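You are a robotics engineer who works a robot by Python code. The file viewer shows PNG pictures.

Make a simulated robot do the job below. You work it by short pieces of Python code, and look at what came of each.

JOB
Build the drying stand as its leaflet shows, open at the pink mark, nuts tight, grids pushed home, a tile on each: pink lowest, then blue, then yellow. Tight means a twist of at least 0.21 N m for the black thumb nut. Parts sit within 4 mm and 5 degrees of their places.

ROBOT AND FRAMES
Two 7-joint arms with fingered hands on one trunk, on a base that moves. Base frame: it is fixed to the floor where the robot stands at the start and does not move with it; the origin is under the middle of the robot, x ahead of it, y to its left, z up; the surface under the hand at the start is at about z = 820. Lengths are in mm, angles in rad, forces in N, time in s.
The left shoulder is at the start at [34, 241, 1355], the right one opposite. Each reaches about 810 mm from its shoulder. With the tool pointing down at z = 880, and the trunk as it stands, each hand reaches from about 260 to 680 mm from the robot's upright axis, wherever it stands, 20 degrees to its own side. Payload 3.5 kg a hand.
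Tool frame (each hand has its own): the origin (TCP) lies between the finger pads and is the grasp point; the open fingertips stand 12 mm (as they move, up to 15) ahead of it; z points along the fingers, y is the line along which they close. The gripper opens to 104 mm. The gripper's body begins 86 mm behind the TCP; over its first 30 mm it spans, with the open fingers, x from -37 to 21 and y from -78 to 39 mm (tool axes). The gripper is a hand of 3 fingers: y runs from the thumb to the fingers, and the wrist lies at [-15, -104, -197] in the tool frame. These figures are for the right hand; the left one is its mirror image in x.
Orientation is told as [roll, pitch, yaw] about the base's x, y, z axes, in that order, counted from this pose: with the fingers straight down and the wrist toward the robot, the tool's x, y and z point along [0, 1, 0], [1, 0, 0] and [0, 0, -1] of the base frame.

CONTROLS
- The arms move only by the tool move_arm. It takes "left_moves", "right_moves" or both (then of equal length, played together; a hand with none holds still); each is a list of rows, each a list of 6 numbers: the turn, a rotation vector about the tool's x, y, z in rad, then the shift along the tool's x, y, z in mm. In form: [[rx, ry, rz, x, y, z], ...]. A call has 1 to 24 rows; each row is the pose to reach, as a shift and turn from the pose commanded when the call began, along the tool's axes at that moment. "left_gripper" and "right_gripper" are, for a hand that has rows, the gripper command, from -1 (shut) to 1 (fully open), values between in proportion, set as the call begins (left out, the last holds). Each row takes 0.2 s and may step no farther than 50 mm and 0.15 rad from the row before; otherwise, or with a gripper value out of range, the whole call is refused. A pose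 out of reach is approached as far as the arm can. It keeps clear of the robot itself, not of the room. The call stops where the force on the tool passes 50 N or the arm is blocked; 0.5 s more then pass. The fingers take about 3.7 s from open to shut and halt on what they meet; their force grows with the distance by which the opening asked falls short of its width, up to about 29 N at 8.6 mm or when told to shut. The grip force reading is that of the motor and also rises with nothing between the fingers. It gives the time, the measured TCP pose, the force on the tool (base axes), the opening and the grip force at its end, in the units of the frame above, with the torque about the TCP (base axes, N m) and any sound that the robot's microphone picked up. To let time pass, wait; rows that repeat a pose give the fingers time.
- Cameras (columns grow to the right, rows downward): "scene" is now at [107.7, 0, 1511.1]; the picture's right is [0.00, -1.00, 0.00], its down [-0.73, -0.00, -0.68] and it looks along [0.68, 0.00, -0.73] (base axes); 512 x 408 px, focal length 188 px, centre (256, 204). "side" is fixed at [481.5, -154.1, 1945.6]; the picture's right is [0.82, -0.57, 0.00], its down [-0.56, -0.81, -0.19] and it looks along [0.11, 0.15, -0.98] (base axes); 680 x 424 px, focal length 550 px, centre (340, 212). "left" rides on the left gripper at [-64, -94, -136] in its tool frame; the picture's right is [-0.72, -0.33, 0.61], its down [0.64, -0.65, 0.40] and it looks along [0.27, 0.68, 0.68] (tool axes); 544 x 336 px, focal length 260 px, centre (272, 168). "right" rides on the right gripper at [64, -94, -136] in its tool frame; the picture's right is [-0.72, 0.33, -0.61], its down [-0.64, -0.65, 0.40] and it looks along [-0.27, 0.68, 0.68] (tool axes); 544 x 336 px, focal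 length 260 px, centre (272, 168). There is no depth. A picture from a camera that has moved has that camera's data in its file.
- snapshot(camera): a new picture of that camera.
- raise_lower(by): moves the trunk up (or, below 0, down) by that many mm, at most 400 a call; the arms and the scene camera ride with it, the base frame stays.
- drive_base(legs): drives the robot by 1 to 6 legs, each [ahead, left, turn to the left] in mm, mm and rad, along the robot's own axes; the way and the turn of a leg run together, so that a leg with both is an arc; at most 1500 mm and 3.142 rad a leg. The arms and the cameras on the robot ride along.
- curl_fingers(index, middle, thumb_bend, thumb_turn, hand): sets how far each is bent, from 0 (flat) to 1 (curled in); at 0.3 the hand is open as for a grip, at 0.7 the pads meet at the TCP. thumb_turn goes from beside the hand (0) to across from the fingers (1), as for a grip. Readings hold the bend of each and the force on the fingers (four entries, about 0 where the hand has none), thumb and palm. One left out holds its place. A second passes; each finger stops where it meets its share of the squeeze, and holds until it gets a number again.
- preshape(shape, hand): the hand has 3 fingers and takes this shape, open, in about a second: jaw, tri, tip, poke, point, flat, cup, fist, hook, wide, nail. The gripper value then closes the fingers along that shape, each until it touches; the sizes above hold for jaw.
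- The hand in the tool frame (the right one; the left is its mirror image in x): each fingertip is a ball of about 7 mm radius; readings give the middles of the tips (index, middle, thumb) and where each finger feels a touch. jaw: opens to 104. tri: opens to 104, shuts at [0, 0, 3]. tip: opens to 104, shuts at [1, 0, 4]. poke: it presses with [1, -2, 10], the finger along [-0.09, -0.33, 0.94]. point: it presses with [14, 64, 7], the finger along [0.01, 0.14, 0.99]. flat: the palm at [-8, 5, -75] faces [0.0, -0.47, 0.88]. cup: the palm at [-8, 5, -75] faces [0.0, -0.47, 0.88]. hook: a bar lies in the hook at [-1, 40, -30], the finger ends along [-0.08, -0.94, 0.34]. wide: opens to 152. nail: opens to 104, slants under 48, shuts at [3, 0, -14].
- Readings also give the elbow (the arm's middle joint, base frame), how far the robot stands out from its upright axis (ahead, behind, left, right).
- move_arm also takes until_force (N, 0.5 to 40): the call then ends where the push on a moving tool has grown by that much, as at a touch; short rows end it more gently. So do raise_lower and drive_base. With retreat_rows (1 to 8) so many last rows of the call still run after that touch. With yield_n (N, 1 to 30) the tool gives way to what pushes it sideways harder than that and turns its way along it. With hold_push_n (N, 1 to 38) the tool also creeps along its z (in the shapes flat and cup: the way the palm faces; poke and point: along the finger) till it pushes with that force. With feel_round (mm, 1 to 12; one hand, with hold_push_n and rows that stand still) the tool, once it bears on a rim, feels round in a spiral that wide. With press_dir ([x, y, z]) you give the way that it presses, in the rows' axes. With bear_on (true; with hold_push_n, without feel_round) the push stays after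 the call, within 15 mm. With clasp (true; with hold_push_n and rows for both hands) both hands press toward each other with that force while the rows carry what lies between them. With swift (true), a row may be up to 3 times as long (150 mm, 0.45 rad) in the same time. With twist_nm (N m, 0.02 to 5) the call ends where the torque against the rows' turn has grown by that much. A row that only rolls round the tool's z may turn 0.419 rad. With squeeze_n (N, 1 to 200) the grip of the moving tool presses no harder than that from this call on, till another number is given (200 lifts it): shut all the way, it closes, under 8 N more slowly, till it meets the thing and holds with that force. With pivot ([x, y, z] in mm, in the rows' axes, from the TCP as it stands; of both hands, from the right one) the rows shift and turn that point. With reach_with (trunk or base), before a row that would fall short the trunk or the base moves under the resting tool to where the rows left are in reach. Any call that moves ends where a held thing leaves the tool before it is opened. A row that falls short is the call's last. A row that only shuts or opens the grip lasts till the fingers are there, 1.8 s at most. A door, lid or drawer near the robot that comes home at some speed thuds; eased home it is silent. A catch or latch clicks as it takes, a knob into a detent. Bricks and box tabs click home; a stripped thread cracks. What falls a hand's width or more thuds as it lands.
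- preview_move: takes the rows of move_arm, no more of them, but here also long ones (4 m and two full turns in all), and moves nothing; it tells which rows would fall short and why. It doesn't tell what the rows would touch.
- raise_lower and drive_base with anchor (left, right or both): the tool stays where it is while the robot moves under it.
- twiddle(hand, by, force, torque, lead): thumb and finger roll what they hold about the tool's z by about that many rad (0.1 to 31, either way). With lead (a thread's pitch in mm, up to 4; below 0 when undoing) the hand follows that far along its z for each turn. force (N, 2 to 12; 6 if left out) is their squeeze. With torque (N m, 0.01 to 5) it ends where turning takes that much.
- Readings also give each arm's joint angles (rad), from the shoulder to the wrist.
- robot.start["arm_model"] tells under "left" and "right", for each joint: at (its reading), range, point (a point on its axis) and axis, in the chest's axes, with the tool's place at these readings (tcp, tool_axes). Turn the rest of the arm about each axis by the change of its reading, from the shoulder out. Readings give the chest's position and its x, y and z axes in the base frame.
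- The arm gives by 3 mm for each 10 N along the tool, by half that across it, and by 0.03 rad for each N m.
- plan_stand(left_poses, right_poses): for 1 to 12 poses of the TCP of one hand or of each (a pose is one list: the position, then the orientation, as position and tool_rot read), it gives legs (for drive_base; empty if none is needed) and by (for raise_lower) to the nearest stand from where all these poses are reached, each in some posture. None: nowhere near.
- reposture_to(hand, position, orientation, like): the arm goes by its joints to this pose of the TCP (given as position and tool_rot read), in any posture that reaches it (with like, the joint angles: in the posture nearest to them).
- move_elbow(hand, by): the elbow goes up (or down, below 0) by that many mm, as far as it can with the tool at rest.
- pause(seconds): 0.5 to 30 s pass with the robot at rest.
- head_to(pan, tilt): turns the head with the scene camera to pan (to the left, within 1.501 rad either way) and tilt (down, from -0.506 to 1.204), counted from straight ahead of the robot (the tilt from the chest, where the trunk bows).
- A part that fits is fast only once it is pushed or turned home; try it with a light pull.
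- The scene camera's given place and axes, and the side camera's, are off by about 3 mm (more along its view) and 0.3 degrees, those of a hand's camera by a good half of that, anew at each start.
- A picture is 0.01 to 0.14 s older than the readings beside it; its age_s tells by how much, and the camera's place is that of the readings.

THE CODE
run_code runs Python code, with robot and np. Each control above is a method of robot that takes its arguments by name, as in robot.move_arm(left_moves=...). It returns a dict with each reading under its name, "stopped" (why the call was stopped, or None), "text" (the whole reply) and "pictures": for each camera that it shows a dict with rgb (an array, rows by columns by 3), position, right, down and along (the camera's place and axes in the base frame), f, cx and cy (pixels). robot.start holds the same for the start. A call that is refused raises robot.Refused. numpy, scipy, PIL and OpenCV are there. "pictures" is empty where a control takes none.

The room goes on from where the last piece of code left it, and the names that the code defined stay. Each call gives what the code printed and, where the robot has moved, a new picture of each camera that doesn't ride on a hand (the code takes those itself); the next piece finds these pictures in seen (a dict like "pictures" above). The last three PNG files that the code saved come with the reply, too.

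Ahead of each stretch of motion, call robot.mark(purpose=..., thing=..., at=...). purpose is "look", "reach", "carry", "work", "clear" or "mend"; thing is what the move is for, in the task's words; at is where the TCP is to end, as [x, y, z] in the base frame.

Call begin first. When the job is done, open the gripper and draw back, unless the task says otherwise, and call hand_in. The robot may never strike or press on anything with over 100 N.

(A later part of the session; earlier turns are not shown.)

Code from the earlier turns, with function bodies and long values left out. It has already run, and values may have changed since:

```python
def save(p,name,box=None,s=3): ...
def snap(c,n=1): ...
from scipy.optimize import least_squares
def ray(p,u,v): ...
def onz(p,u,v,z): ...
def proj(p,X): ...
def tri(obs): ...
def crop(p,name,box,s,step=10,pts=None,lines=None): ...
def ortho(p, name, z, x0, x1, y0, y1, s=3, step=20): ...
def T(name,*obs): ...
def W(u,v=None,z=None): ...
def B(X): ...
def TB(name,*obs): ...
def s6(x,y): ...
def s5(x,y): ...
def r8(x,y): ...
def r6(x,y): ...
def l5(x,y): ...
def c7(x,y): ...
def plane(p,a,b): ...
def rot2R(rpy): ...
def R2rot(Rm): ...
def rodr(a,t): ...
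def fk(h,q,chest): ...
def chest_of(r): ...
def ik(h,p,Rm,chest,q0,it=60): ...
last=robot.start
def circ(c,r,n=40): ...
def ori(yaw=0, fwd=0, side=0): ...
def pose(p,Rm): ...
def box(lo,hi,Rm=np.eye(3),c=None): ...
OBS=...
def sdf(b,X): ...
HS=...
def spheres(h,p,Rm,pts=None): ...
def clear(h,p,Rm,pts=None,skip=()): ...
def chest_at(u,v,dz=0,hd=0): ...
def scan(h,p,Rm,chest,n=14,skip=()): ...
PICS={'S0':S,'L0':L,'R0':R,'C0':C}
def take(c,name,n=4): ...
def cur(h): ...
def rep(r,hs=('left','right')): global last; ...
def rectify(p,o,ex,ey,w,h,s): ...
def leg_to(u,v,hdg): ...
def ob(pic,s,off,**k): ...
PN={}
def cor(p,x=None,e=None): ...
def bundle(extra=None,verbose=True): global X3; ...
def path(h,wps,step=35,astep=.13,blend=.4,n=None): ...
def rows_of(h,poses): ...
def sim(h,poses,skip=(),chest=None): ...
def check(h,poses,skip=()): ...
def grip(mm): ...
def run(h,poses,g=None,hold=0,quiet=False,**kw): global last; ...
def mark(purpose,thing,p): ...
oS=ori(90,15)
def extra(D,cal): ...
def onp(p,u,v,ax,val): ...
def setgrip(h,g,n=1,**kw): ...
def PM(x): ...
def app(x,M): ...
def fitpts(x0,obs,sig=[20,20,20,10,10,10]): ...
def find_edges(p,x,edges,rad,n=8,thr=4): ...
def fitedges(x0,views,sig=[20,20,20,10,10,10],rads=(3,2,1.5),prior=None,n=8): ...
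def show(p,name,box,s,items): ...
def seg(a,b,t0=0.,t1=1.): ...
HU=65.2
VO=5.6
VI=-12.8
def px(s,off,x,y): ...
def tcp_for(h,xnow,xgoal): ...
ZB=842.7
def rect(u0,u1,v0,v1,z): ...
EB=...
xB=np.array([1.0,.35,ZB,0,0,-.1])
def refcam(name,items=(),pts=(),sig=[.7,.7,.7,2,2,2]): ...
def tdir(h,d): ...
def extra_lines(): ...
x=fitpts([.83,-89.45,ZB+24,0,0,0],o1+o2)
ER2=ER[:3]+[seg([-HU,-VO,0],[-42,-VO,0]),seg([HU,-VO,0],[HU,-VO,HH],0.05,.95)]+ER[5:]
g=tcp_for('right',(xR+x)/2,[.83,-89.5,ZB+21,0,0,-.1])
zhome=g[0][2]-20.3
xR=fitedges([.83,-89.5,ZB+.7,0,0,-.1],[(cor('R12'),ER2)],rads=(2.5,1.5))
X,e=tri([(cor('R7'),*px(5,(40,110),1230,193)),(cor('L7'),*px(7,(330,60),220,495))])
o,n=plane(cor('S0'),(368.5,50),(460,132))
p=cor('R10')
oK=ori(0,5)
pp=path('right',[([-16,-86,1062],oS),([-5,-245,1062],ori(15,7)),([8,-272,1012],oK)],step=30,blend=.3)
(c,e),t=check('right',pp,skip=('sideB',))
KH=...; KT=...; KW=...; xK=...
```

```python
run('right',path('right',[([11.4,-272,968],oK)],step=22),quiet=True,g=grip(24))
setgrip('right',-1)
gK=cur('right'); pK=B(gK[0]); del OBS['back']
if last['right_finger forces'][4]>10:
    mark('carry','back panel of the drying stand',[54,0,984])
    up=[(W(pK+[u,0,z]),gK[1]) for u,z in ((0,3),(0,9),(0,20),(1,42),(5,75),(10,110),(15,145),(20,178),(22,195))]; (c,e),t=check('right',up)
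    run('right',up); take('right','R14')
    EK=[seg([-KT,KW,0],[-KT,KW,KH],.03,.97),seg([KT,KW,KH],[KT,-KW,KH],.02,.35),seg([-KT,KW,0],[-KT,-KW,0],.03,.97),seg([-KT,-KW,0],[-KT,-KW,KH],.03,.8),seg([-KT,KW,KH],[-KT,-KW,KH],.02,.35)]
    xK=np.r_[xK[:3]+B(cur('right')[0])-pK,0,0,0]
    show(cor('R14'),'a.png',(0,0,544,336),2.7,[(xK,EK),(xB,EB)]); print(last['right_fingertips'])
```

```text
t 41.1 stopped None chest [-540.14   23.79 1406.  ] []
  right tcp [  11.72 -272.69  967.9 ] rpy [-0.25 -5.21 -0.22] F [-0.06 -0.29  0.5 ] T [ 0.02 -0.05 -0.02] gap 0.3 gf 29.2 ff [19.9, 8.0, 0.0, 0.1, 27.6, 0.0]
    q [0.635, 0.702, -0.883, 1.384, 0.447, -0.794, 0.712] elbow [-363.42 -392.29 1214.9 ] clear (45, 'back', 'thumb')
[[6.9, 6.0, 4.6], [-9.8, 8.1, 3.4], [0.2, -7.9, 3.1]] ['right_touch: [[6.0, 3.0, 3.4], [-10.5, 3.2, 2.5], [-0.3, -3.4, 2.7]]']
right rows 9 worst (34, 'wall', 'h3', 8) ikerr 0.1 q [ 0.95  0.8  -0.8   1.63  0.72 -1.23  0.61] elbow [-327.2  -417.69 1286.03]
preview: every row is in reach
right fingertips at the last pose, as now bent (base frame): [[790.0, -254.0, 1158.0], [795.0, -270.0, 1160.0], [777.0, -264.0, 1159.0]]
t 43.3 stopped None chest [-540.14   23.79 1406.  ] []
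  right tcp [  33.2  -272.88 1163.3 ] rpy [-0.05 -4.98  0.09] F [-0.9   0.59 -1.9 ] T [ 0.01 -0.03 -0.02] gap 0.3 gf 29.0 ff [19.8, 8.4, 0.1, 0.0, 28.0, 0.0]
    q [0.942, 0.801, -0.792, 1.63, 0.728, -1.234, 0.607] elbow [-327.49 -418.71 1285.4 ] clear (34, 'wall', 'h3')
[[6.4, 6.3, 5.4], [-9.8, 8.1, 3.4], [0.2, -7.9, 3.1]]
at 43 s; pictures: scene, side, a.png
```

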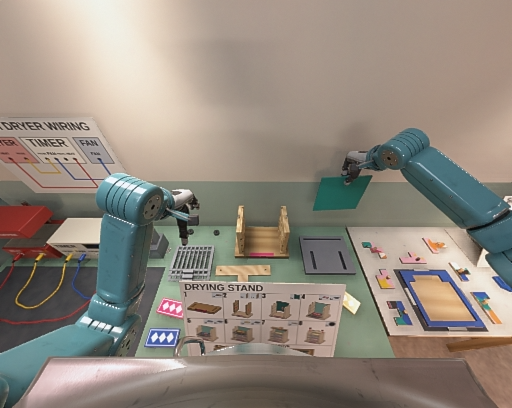

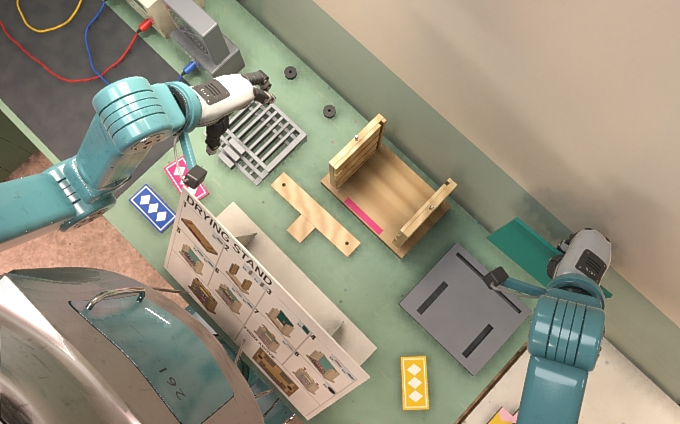

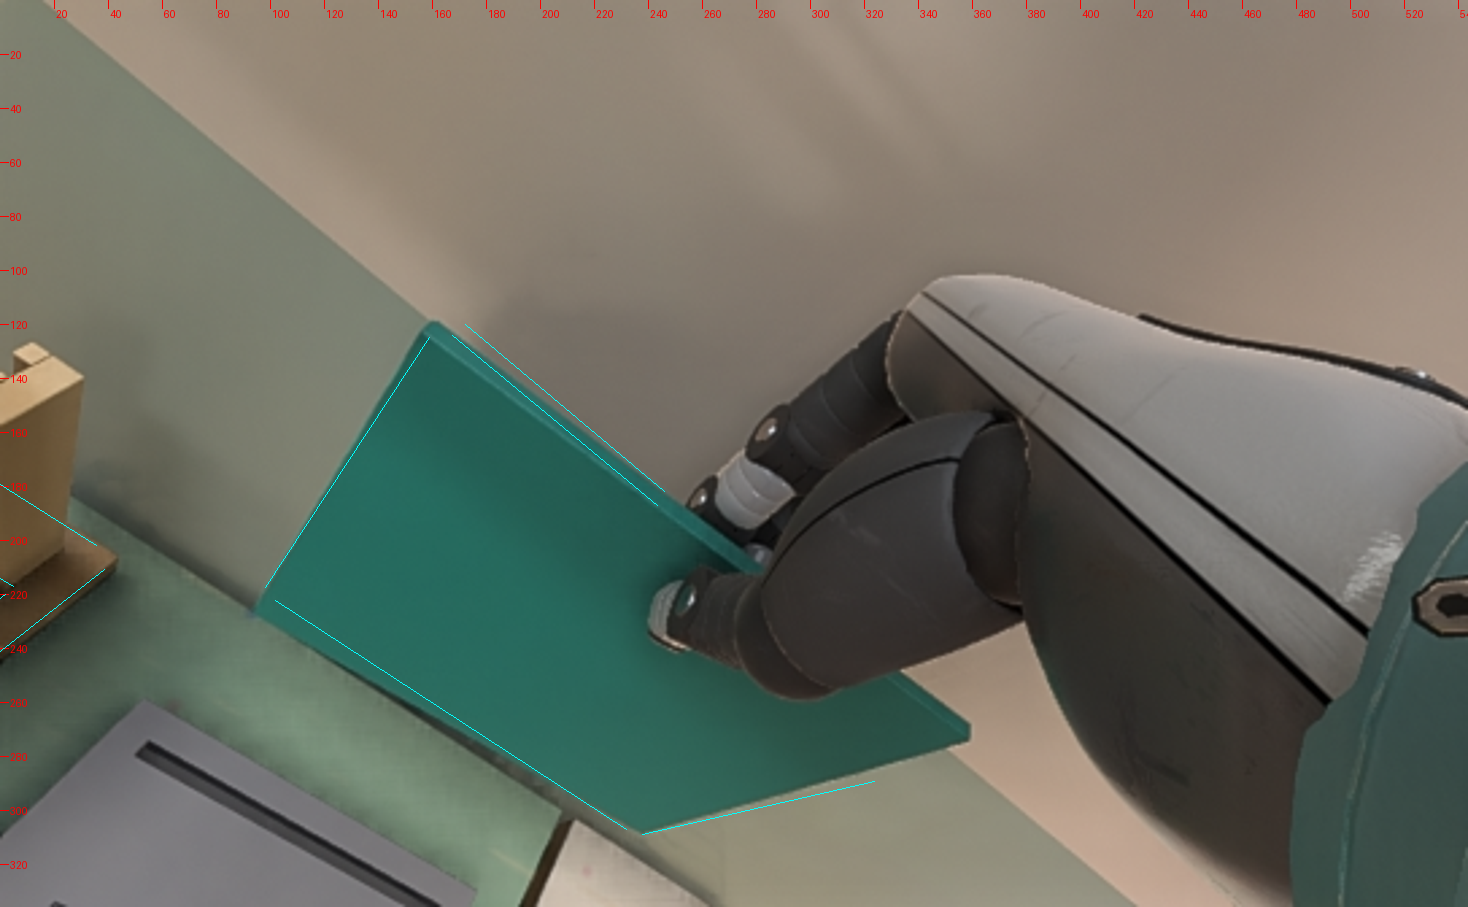

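```python
take('side','S14');take('scene','C14');take('left','L14')
p=cor('R14')
uv=[px(2.7,(0,0),*a) for a in [(425,329),(251,615),(639,833),(971,740)]]
def f(y):
    M=[[-KT,y[6],y[7]],[-KT,y[6],0],[-KT,-y[6],0],[-KT,-y[6],y[7]]]
    t,Rm=PM(y); c=Rm.T@(B(cur('right')[0]+cur('right')[1]@[0,-.3,3.5])-t)
    return np.r_[(proj(p,W(app(y,M)))-uv).ravel()/.4,c[0]/.7,(y[6]-83)/1]
s=least_squares(f,np.r_[xK,83,157]); print(s.x,s.fun.round(1))
crop(cor('S14'),'a.png',(320,105,470,255),8)
crop(p,'b.png',(0,110,60,170),14)
crop(cor('L14'),'c.png',(330,0,544,160),7)
```

```text
[  30.73 -274.07 1020.02   -1.05    1.05    2.69   82.74  160.87] [-0.2  0.6  0.  -0.9 -0.5  0.7  0.6 -0.6 -0.1 -0.3]
at 43 s; pictures: a.png, b.png, c.png
```

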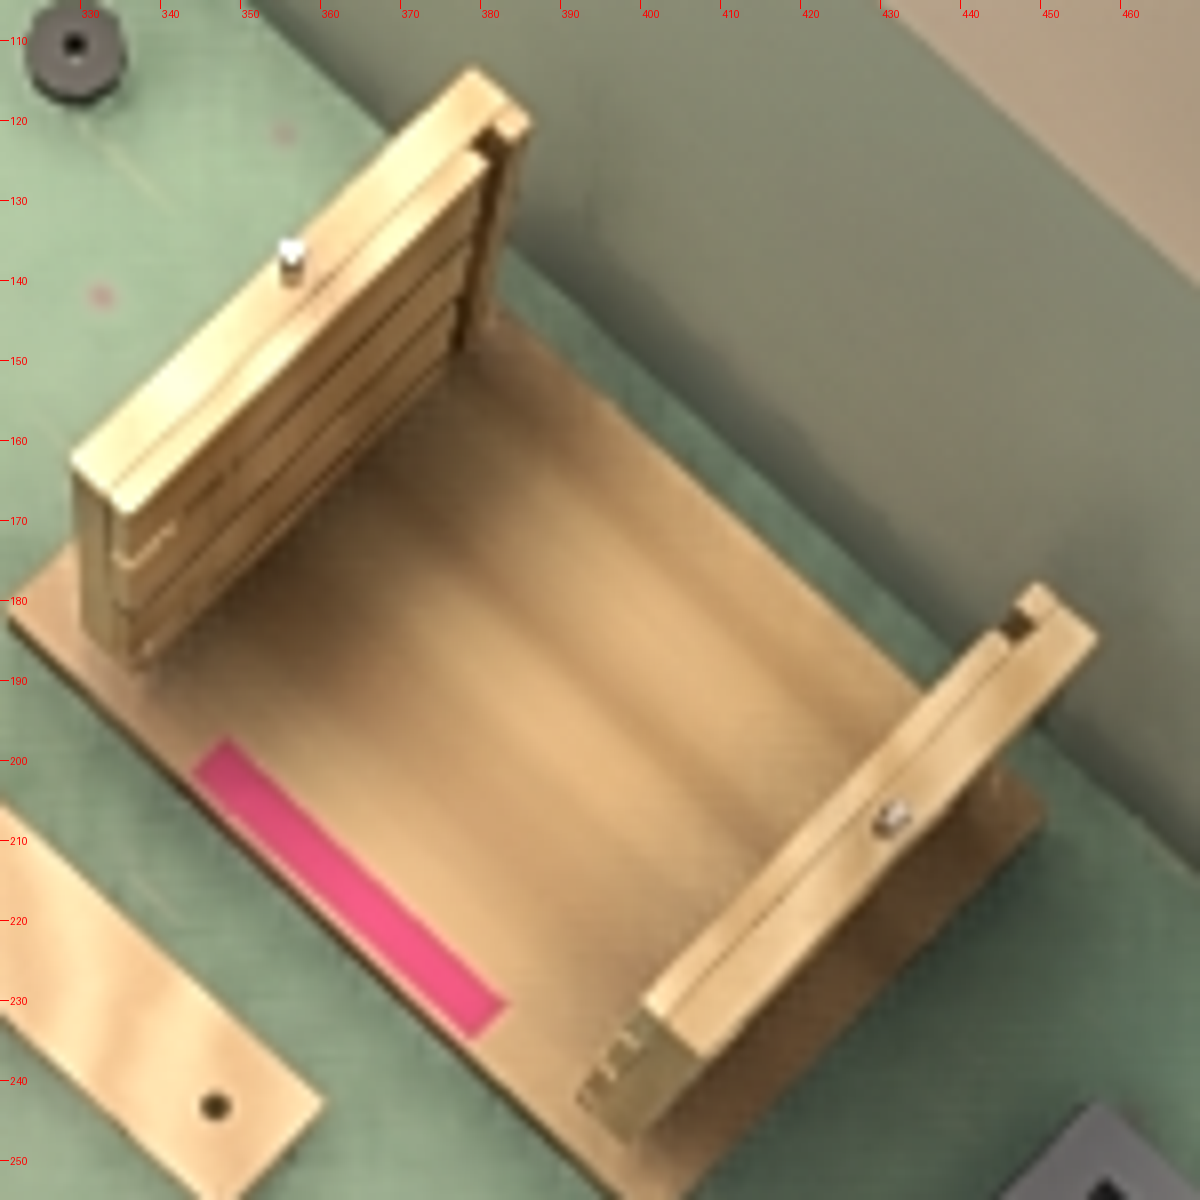

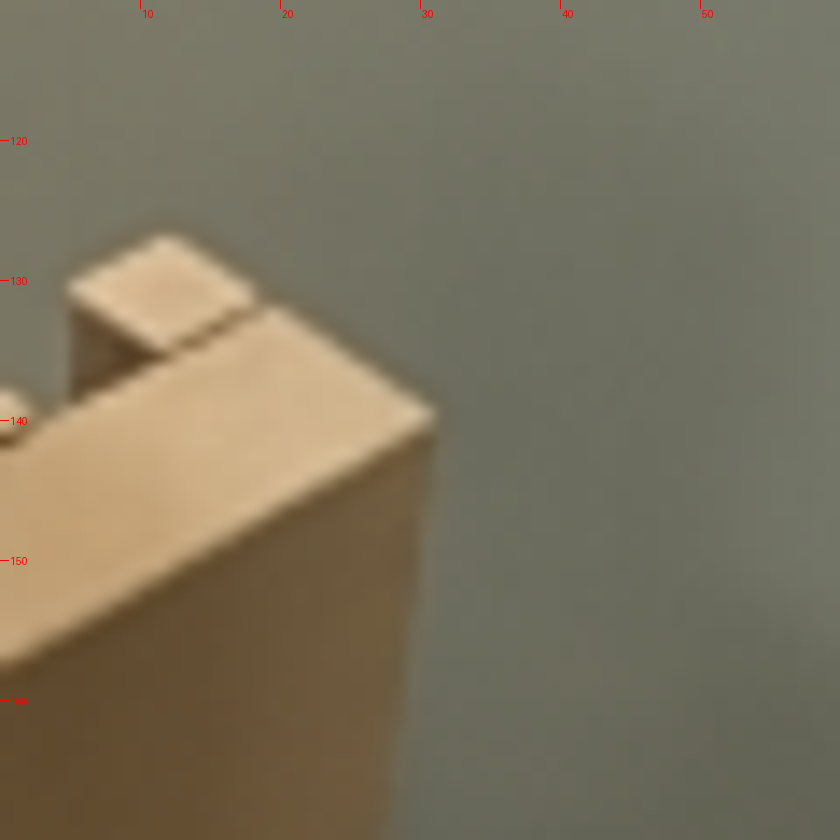

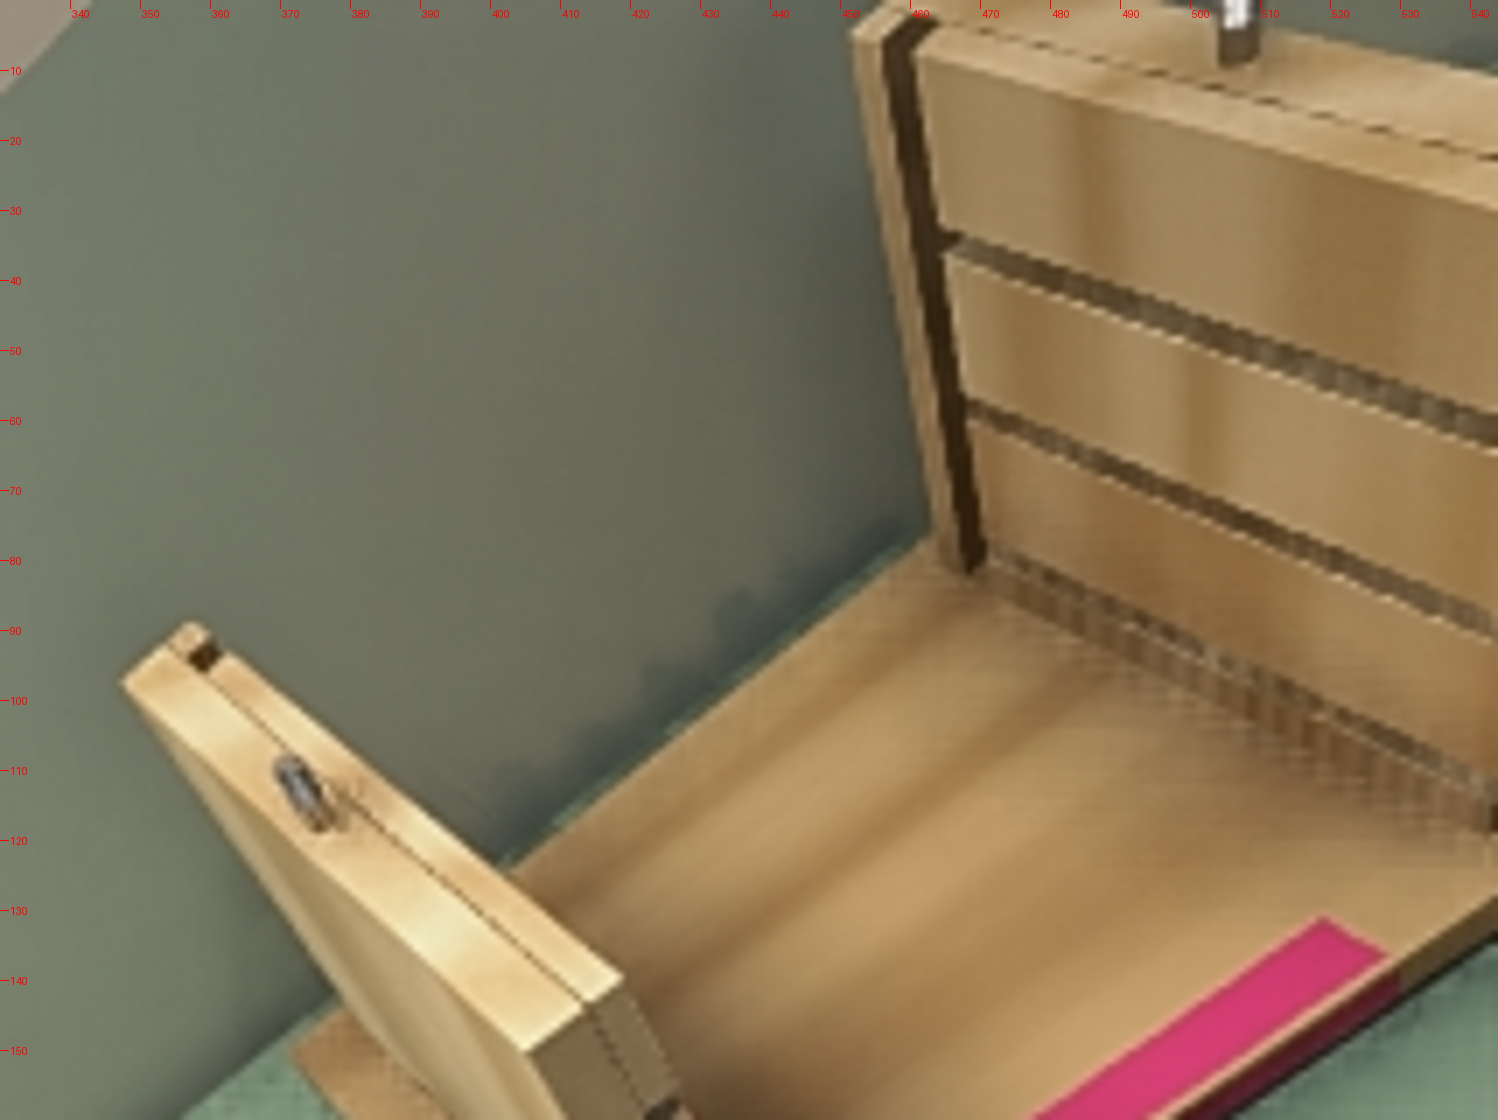

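```python
refcam('L14',[(xB,[EB[2],seg(*EB[1],0.1,.6)]+EB[12:])],[(X3['n1'],px(5,(330,0),49,953)),(X3['dot'],px(5,(330,0),227,963))])
s,l=cor('S14'),cor('L14')
HH=158.5
xA=fitpts([1.15,90.2,ZB,0,0,-.1],[(s,m,px(8,(320,105),*a)) for m,a in [([HU,VO,HH],(474,65)),([HU,VI,HH],(535,121)),([-HU,VO,HH],(69,462)),([-HU,VI,HH],(126,517))]]+[(l,m,px(7,(330,0),*a)) for m,a in [([HU,VO,HH],(120,682)),([HU,VI,HH],(193,620)),([-HU,VO,HH],(526,1052)),([-HU,VI,HH],(625,977))]],sig=[.6,.4,1,1,.2,1])
xR=fitpts([.83,-89.5,ZB,0,0,-.1],[(s,m,px(8,(320,105),*a)) for m,a in [([HU,-VO,HH],(1101,636)),([HU,-VI,HH],(1038,579)),([-HU,-VO,HH],(702,1060)),([-HU,-VI,HH],(640,1000))]]+[(l,m,px(7,(330,0),*a)) for m,a in [([HU,-VI,HH],(851,32))]],sig=[.6,.4,1,1,.2,1])
GU=53.4
gl,gr=app(xA,[GU,-5.6,HH]),app(xR,[GU,5.6,HH]); print(gl,gr,np.linalg.norm(gl-gr))
print([B(onz(s,*px(8,(320,105),*a),1001.3)) for a in [(490,143),(1016,626)]],B(onz(l,*px(7,(330,0),206,654),1001.3)))
KH=159.5; KW=82.8
def EKf(): return [seg([-KT,KW,0],[-KT,KW,KH],.03,.97),seg([KT,KW,KH],[KT,-KW,KH],.02,.33),seg([-KT,KW,0],[-KT,-KW,0],.03,.97),seg([-KT,-KW,0],[-KT,-KW,KH],.03,.95),seg([KT,KW,KH],[KT,-KW,KH],.86,.99)]
EK=EKf()
xK=fitedges([30.7,-274,1021,-1,1,2.7],[(cor('R14'),EK)])
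gm=(gl+gr)/2; gy=np.degrees(np.arctan2(-(gl-gr)[0],(gl-gr)[1]))
g=tcp_for('right',xK,[gm[0],gm[1],gm[2]+9,0,0,gy]); print(g[0],gy)
pp=path('right',[(g[0]+[-8,-70,14],g[1]),g],step=30); (c,e),t=check('right',pp)
check('right',pp+[(W(g[0]-[0,0,d]),g[1]) for d in (40,80,120,170)]);
```

```text
cam L14 [-0.16  0.58 -0.33 -1.26  0.63  1.12] n 40 rms 0.16
pts fit [  1.12  90.2  842.83   0.09   0.03  -0.55] sd [0.44 0.4  0.53 0.16 0.14 0.17] res [ 0.2  0.2 -0.1  0.  -0.  -0.   0.2  0.2  0.1 -0.1 -0.4  0.   0.1 -0.  -0.1  0.2]
pts fit [  0.79 -89.52 842.91   0.26  -0.     0.19] sd [0.45 0.4  0.61 0.18 0.15 0.26] res [ 0.1  0.3  0.2  0.4 -0.1  0.  -0.1  0.2 -0.6  0. ]
[  54.56   83.82 1001.29] [  54.16  -84.47 1001.44] 168.29217444673492
[array([  55.53,   80.12, 1001.3 ]), array([  54.92,  -80.14, 1001.3 ])] [  55.53   79.82 1001.3 ]
edge fit [  30.38 -274.27 1021.43   -1.15    0.94    2.73] sd [0.19 0.17 0.29 0.12 0.09 0.13] n 39 rms 0.25
[  54.83   -1.85 1152.26] -0.1354722723693197
right rows 11 worst (15, 'wall', 'h3', 10) ikerr 0.0 q [ 1.11  0.11 -1.03  1.29  0.34 -1.41  0.98] elbow [-245.29 -224.52 1277.58]
preview: every row is in reach
right fingertips at the last pose, as now bent (base frame): [[759.0, 15.0, 1148.0], [763.0, -1.0, 1150.0], [746.0, 7.0, 1148.0]]
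right rows 15 worst (15, 'wall', 'h3', 10) ikerr 0.0 q [ 0.92  0.01 -1.14  0.9   0.16 -0.97  1.09] elbow [-276.91 -193.91 1225.88]
preview: every row is in reach
right fingertips at the last pose, as now bent (base frame): [[759.0, 15.0, 978.0], [763.0, 0.0, 980.0], [746.0, 7.0, 978.0]]
at 43 s; pictures: scene, side
```

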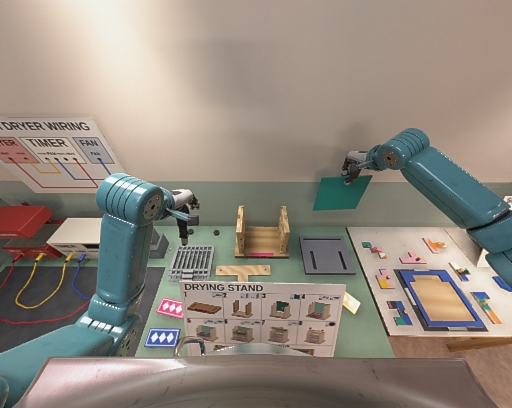

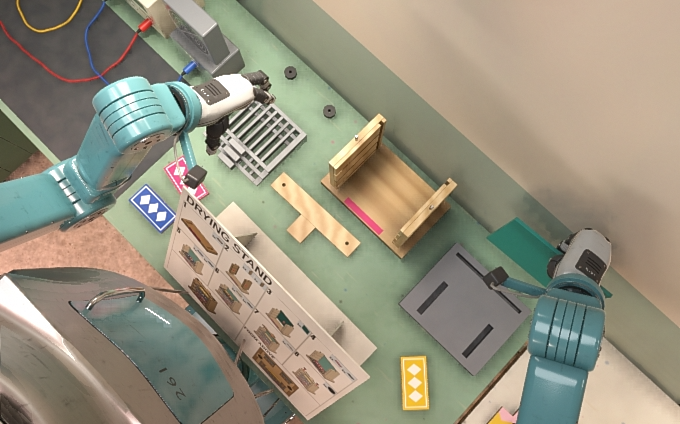

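```python
gm[0]=55.0
g=tcp_for('right',xK,[gm[0],gm[1],gm[2]+9,0,0,gy])
run('right',path('right',[(g[0]+[-8,-70,14],g[1]),g],step=30))
take('right','R15');take('left','L15');take('side','S15')
TOPA=rect(-HU,HU,VI,VO,HH); TOPR=rect(-HU,HU,-VO,-VI,HH)
xK=fitedges([gm[0],gm[1],gm[2]+9,0,0,gy],[(cor('R15'),EK)],rads=(4,2,1.5))
show(cor('R15'),'a.png',(0,100,380,336),4,[(xK,EK),(xA,TOPA),(xR,TOPR)])
show(cor('L15'),'b.png',(300,0,544,160),6,[(xK,EK),(xA,TOPA),(xR,TOPR)])
```

```text
t 45.9 stopped None chest [-538.06   23.48 1407.3 ] []
  right tcp [  55.93   -2.82 1151.4 ] rpy [ 1.1  -6.02 -2.59] F [ 0.02 -0.92 -1.6 ] T [ 0.02 -0.02  0.02] gap 0.3 gf 29.2 ff [20.6, 8.5, 0.0, 0.1, 29.2, 0.0]
    q [1.105, 0.113, -1.028, 1.3, 0.337, -1.405, 0.983] elbow [-244.45 -225.8  1279.  ] clear (14, 'wall', 'h3')
edge fit [  54.72   -1.63 1009.19   -0.08   -0.14    1.28] sd [0.15 0.18 0.29 0.11 0.09 0.12] n 40 rms 0.12
at 46 s; pictures: scene, side, a.png, b.png
```

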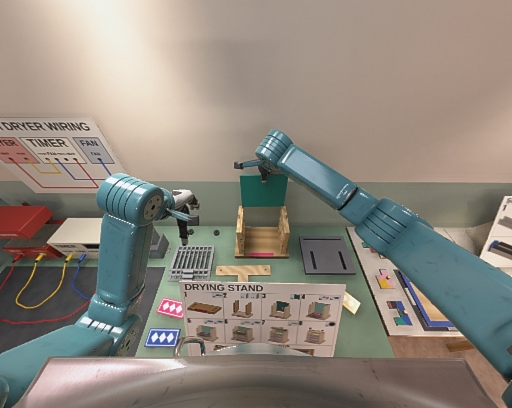

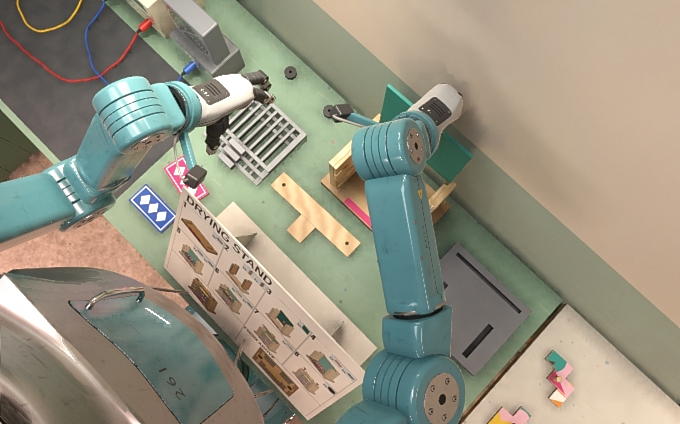

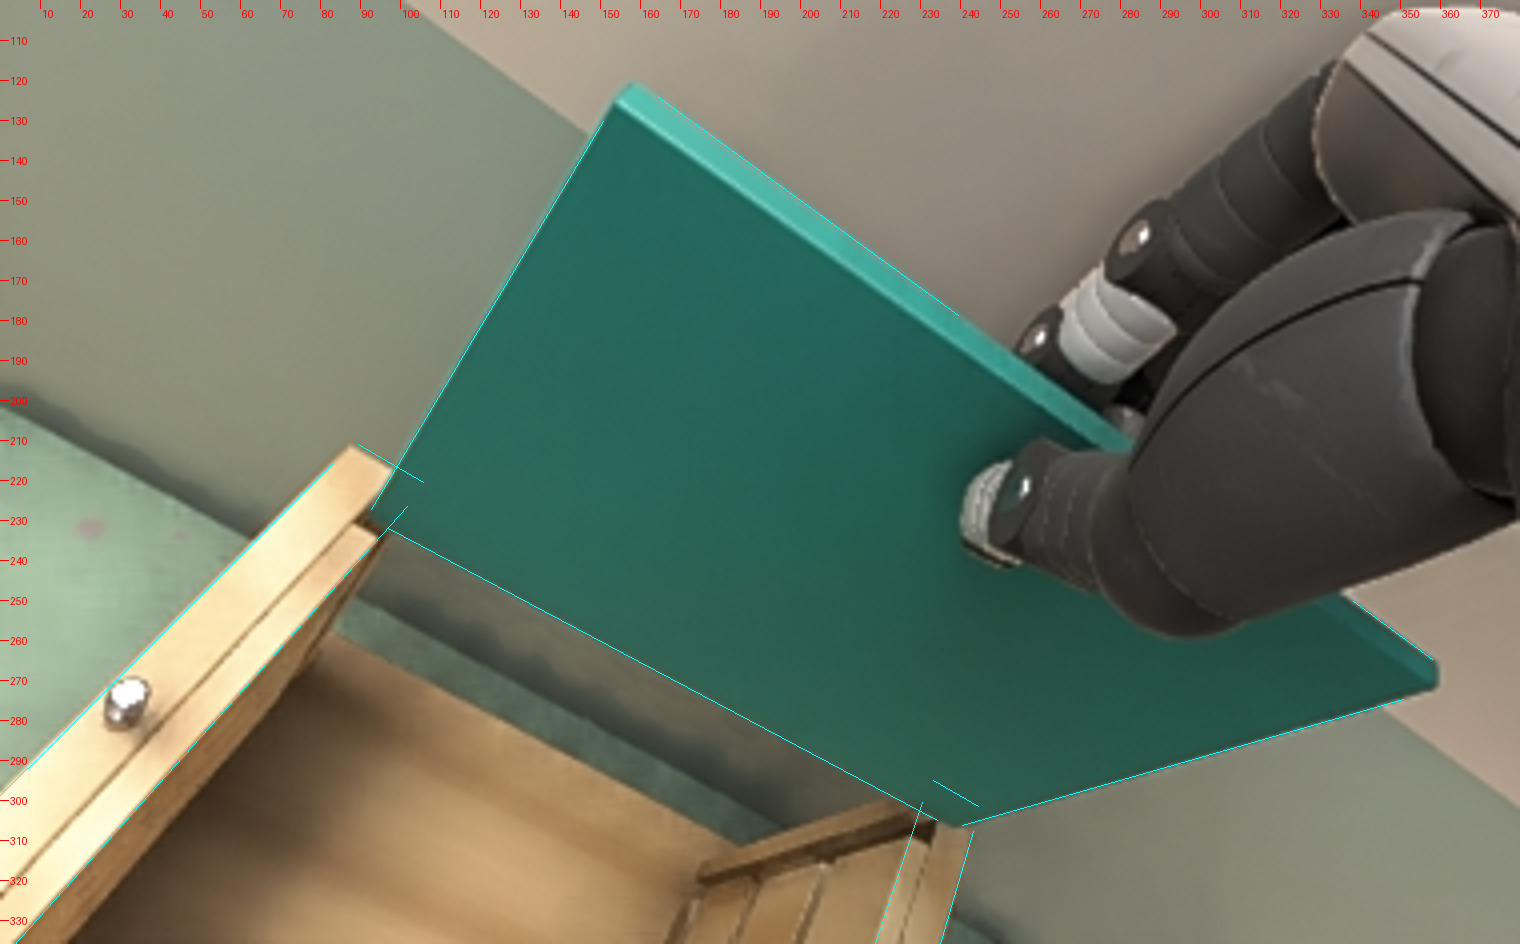

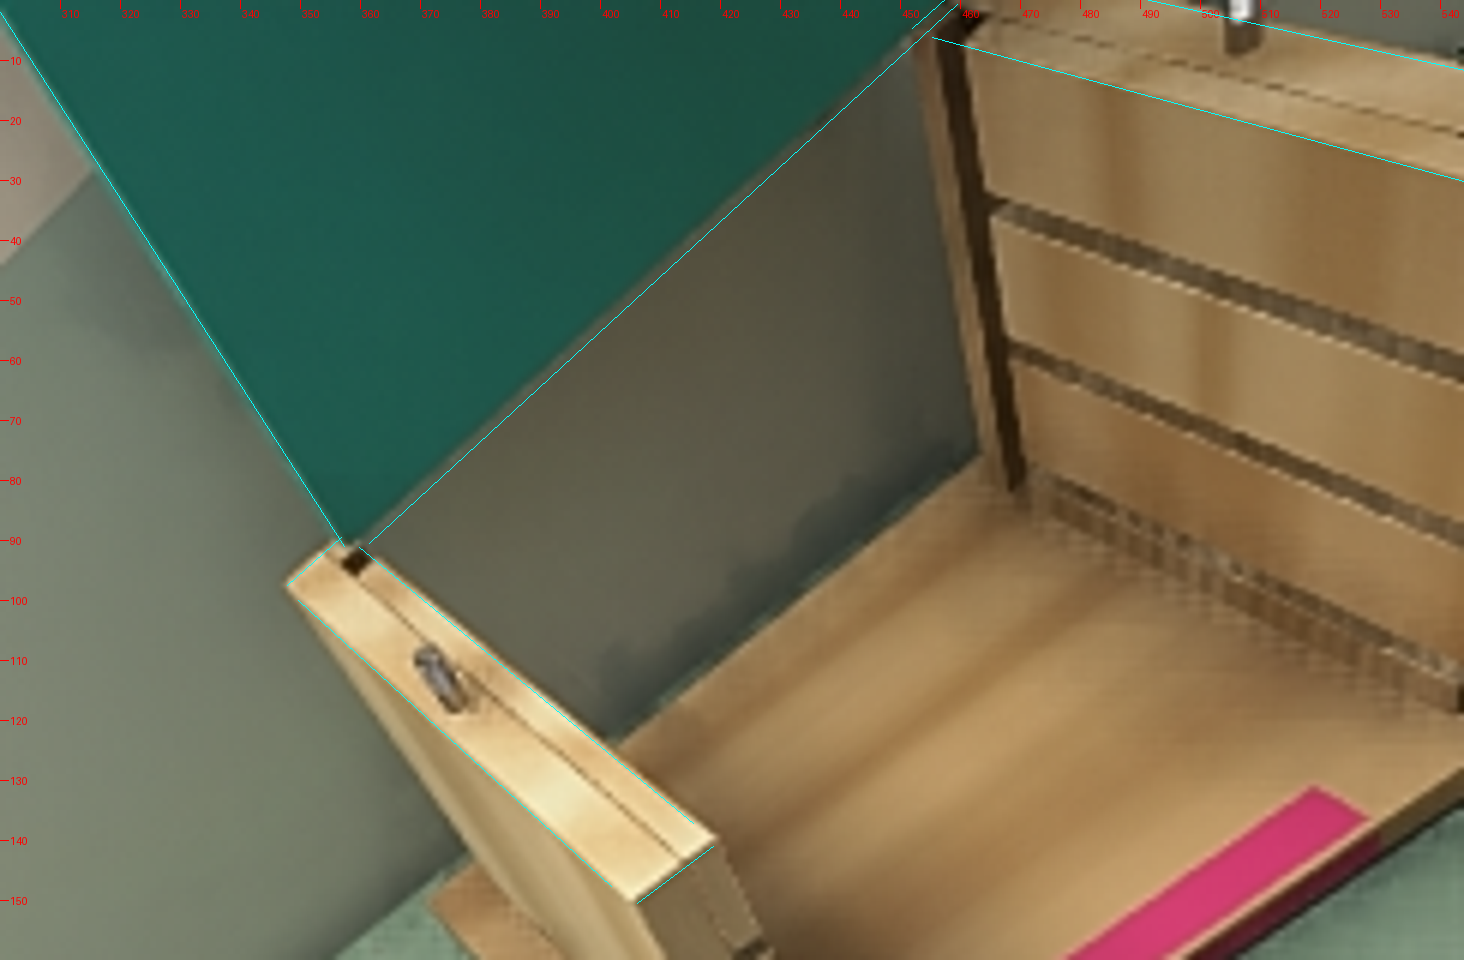

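```python
refcam('R15',[(xA,[TOPA[2],seg(*TOPA[0],0,.9),seg(*TOPA[1],.5,1)]),(xR,[seg(*TOPR[0],0,.9),seg(*TOPR[2],0,.9)])],[(X3['dot'],px(4,(0,100),90,528))],sig=[1,1,1,2,2,2])
refcam('L15',[(xB,[EB[2],seg(*EB[1],0.1,.6)]+EB[12:]),(xA,[TOPA[2],TOPA[3],seg(*TOPA[0],0,.9)])])
p,l=cor('R15'),cor('L15')
for KH in (156,157,158,159):
    EK=EKf(); print(KH); x=fitedges(xK+[0,0,159.5-KH,0,0,0],[(p,EK),(l,[EK[2],seg([KT,KW,3],[KT,KW,100])])],rads=(2,1.5))
print(TB('BLcorner',(p,*px(4,(0,100),367,517)),(l,*px(6,(300,0),349,549))))
```

```text
cam R15 [ 3.22 -1.13  0.38 -0.59 -7.56 -0.09] n 22 rms 18.67
cam L15 [-0.09  0.46 -0.4  -1.44  0.55  1.4 ] n 64 rms 0.16
156
edge fit [  55.55   -2.24 1009.95    0.09   -0.3     1.79] sd [0.24 0.25 0.39 0.15 0.09 0.17] n 45 rms 0.33
157
edge fit [  55.43   -2.22 1010.19    0.09   -0.15    1.73] sd [0.23 0.24 0.38 0.14 0.09 0.16] n 43 rms 0.32
158
edge fit [  54.74   -2.25 1011.66    0.08    0.34    1.77] sd [0.21 0.21 0.29 0.13 0.11 0.19] n 48 rms 0.36
159
edge fit [  55.09   -2.01 1010.97    0.17    0.29    1.5 ] sd [0.16 0.18 0.25 0.12 0.07 0.12] n 56 rms 0.3
BLcorner [  50.92   80.92 1010.42] [array([0. , 0.1]), array([-0.1,  0. ])]
[  50.92   80.92 1010.42]
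at 46 s; pictures: none, as the robot has not moved
```

```python
PN.pop('R15')
d2=B(onz(cor('S14'),*px(8,(320,105),285,133),X3['dot'][2]))
refcam('R15',[(xA,[TOPA[2],seg(*TOPA[0],0,.9),seg(*TOPA[1],.5,1)]),(xR,[seg(*TOPR[0],0,.9),seg(*TOPR[2],0.1,1)])],sig=[1,1,1,2,2,2])
p=cor('R15'); print(proj(p,W(d2)),px(4,(0,100),90,528))
for KH in (157,158,159):
    EK=EKf(); print(KH); x=fitedges(xK+[0,0,159.5-KH,0,0,0],[(p,EK),(l,[EK[2]])],rads=(3,2,1.5))
    if KH==158: xx=x
print(TB('BLcorner',(p,*px(4,(0,100),367,517)),(l,*px(6,(300,0),349,549))))
print('groove front edges',[B(onz(p,*px(4,(0,100),*a),1001.3)) for a in [(356,522),(378,538),(912,838),(929,846)]])
KH=158;EK=EKf();xK=xx
show(p,'a.png',(70,200,120,250),14,[(xK,EK),(xA,TOPA)]);show(p,'b.png',(210,280,260,330),14,[(xK,EK),(xR,TOPR)])
```

```text
cam R15 [ 0.4  -0.46  0.54  0.52  0.73  0.27] n 21 rms 0.12
[ 21.23 232.12] [ 22.5 232. ]
157
edge fit [  55.03   -1.86 1011.17   -0.1     0.32    1.25] sd [0.16 0.18 0.3  0.12 0.08 0.12] n 48 rms 0.2
158
edge fit [  55.29   -1.81 1010.56   -0.07    0.09    1.27] sd [0.15 0.17 0.25 0.11 0.07 0.11] n 48 rms 0.15
159
edge fit [  55.59   -1.82 1009.95   -0.06   -0.14    1.3 ] sd [0.15 0.17 0.24 0.11 0.07 0.11] n 48 rms 0.14
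BLcorner [  51.1    80.85 1010.22] [array([0., 0.]), array([-0.,  0.])]
[  51.1    80.85 1010.22]
groove front edges [array([  52.36,   82.55, 1001.3 ]), array([  51.67,   76.68, 1001.3 ]), array([  51.12,  -78.11, 1001.3 ]), array([  51.45,  -83.84, 1001.3 ])]
at 46 s; pictures: a.png, b.png
```

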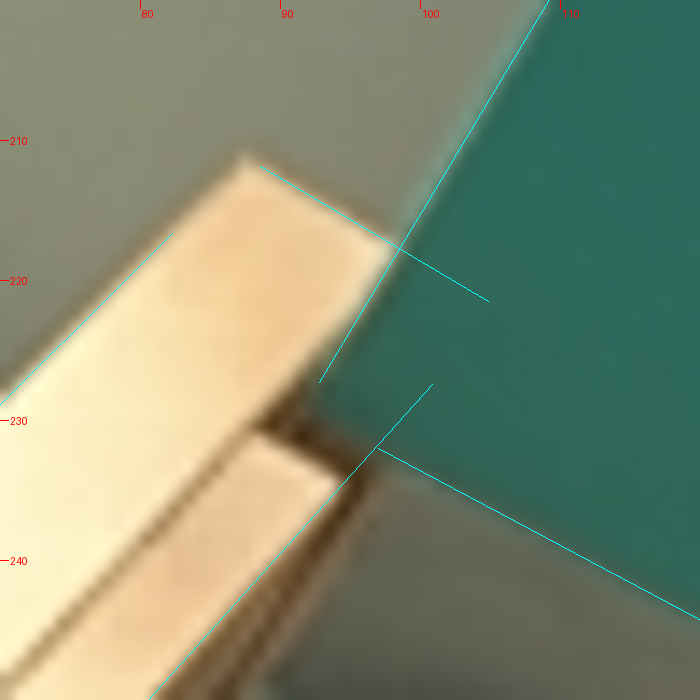

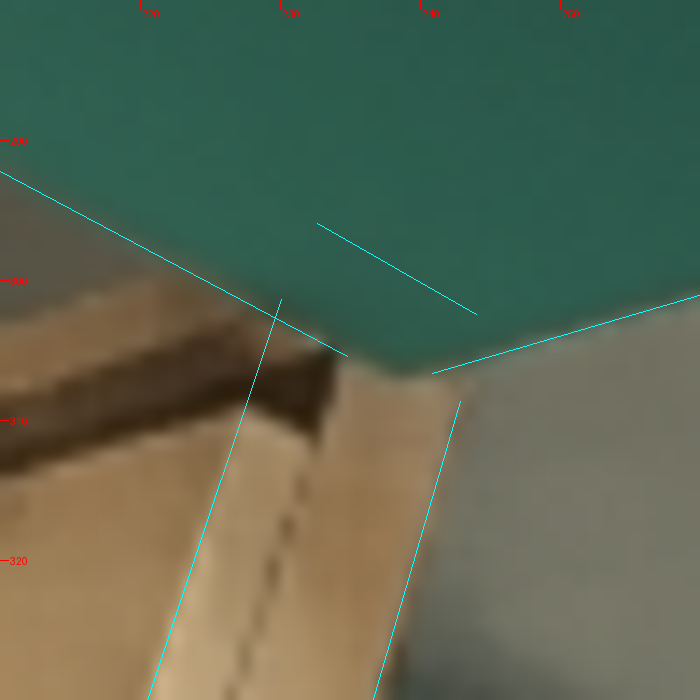

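```python
g=tcp_for('right',xK,[55.0,-.35,1006.5,0,0,-.2]); zhome=g[0][2]-(1006.5-ZB); print(g[0],zhome)
mark('carry','back panel of the drying stand',[g[0][0],g[0][1],zhome])
run('right',[(W(g[0]-[0,0,d]),g[1]) for d in (0,2,4,6,9,13,18,23,28)],until_force=4)
take('right','R16');take('left','L16')
x=fitedges([55,-.35,1006.5+last['right_position'][2]-g[0][2],0,0,-.2],[(cor('R16'),EK)])
show(cor('R16'),'a.png',(0,100,380,336),3.5,[(x,EK)]);crop(cor('L16'),'b.png',(300,0,544,160),5)
```

```text
[  55.38   -1.53 1147.34] 983.5399764584458
t 48.1 stopped None chest [-538.08   23.38 1407.3 ] []
  right tcp [  55.71   -0.33 1119.9 ] rpy [ 0.81 -6.21 -4.09] F [ 0.55 -0.31 -0.8 ] T [0.03 0.   0.03] gap 0.3 gf 29.4 ff [20.9, 8.1, 0.1, 0.1, 28.9, 0.0]
    q [1.054, 0.099, -1.047, 1.258, 0.281, -1.354, 1.023] elbow [-249.14 -220.69 1263.5 ] clear (14, 'wall', 'h3')
edge fit [ 53.26   1.21 978.38   0.35   0.05  -0.59] sd [0.16 0.2  0.3  0.13 0.09 0.13] n 39 rms 0.17
at 48 s; pictures: scene, side, a.png, b.png
```

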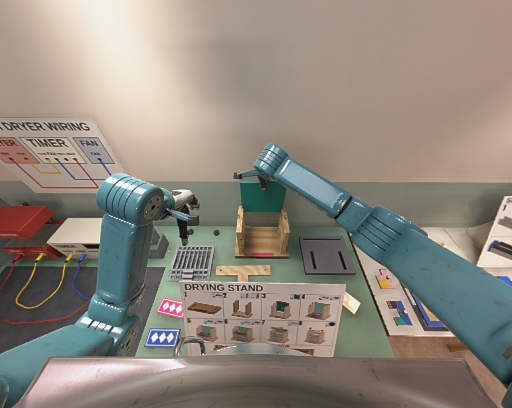

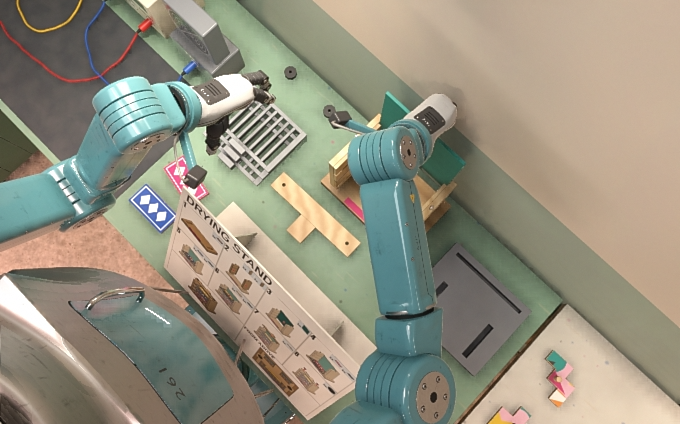

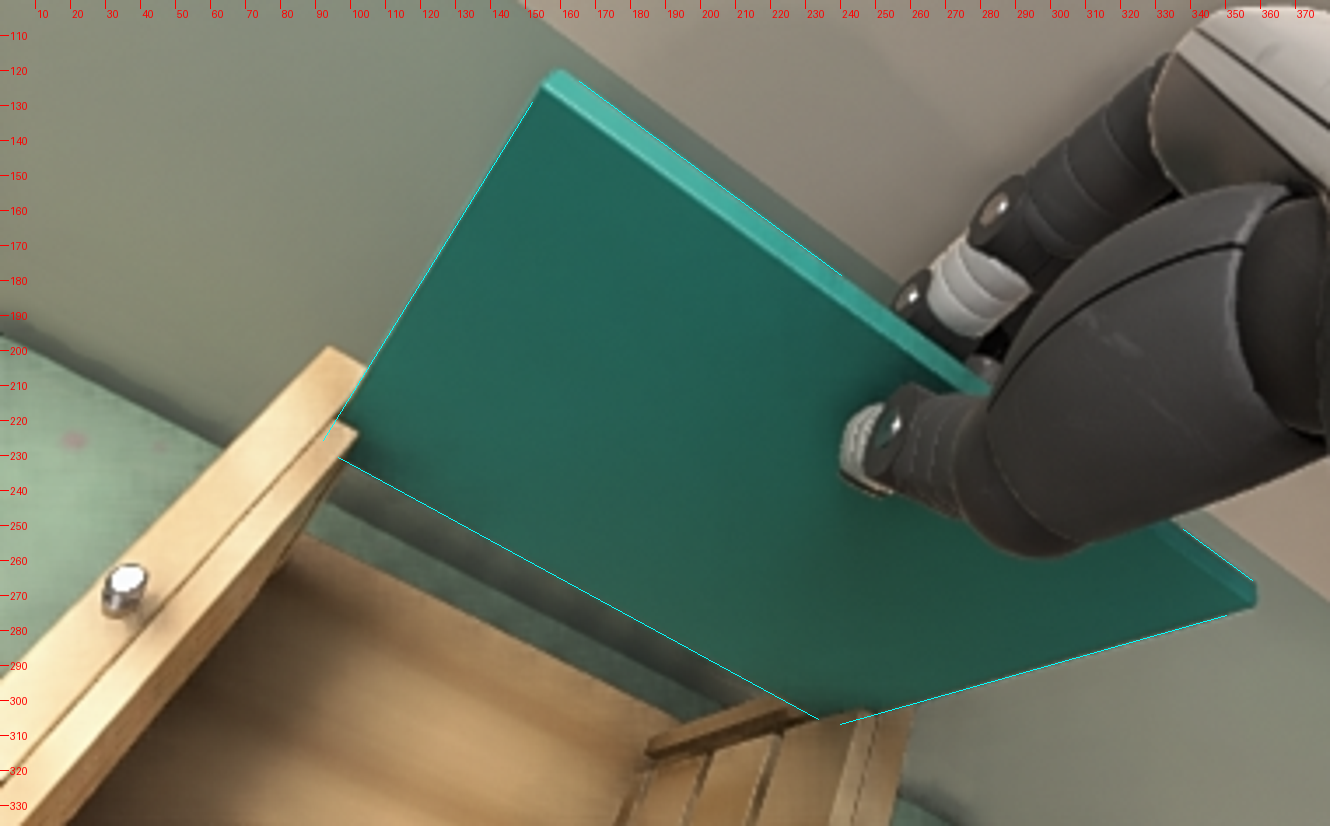

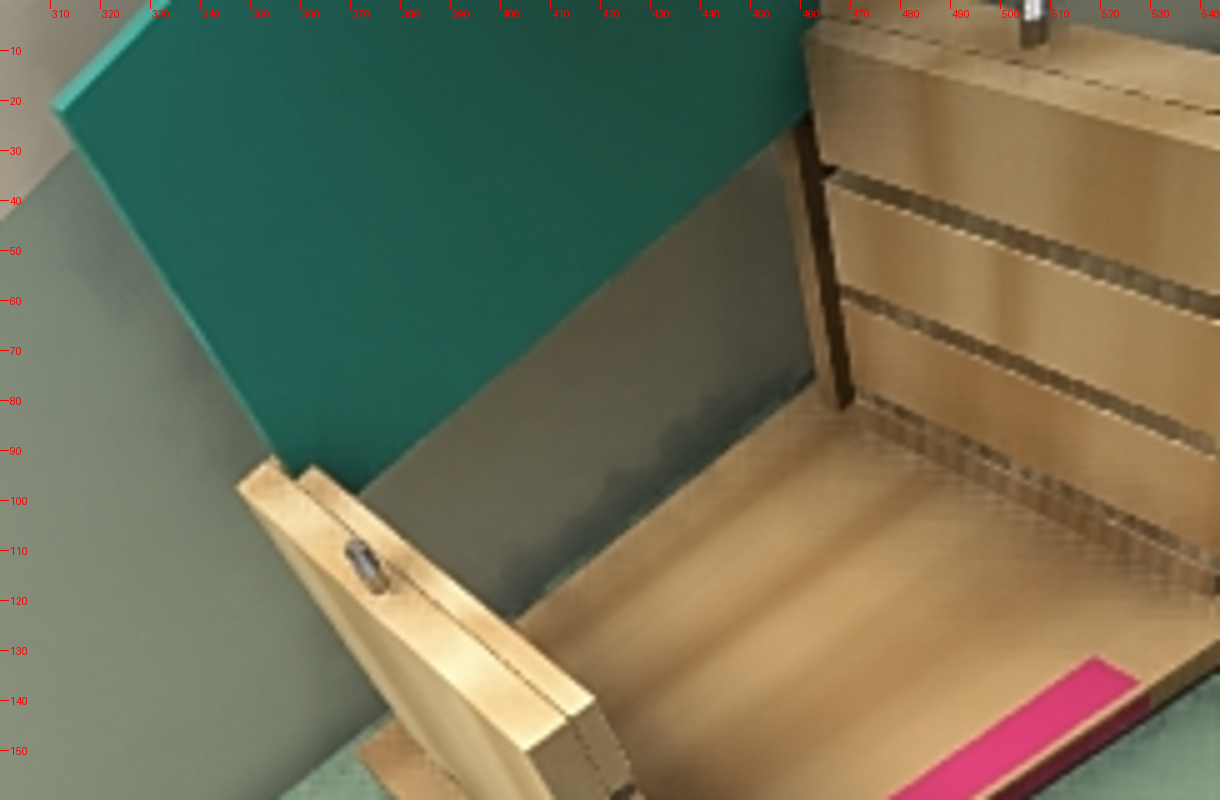

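```python
p0,Rk=cur('right'); p0=B(p0); D=p0[2]-zhome+4
run('right',[(W(p0+[0,-.7*min(1,d/30),-d]),Rk) for d in np.linspace(0,D,15)[1:]],until_force=8); print(zhome)
take('right','R17');take('left','L17')
crop(cor('R17'),'a.png',(0,0,544,336),2.5,20);crop(cor('L17'),'b.png',(300,0,544,230),5)
```

```text
t 54.1 stopped None chest [-539.49   22.94 1405.2 ] []
  right tcp [ 56.53  -1.31 983.7 ] rpy [ 0.93 -6.44 -3.9 ] F [ 0.1  -1.04  5.9 ] T [0.02 0.02 0.  ] gap 0.3 gf 29.0 ff [21.1, 7.8, 0.0, 0.0, 29.1, 0.0]
    q [0.909, 0.007, -1.126, 0.902, 0.131, -0.986, 1.115] elbow [-276.3  -190.61 1221.9 ] clear (14, 'wall', 'h3')
983.5399764584458
at 54 s; pictures: scene, side, a.png, b.png
```

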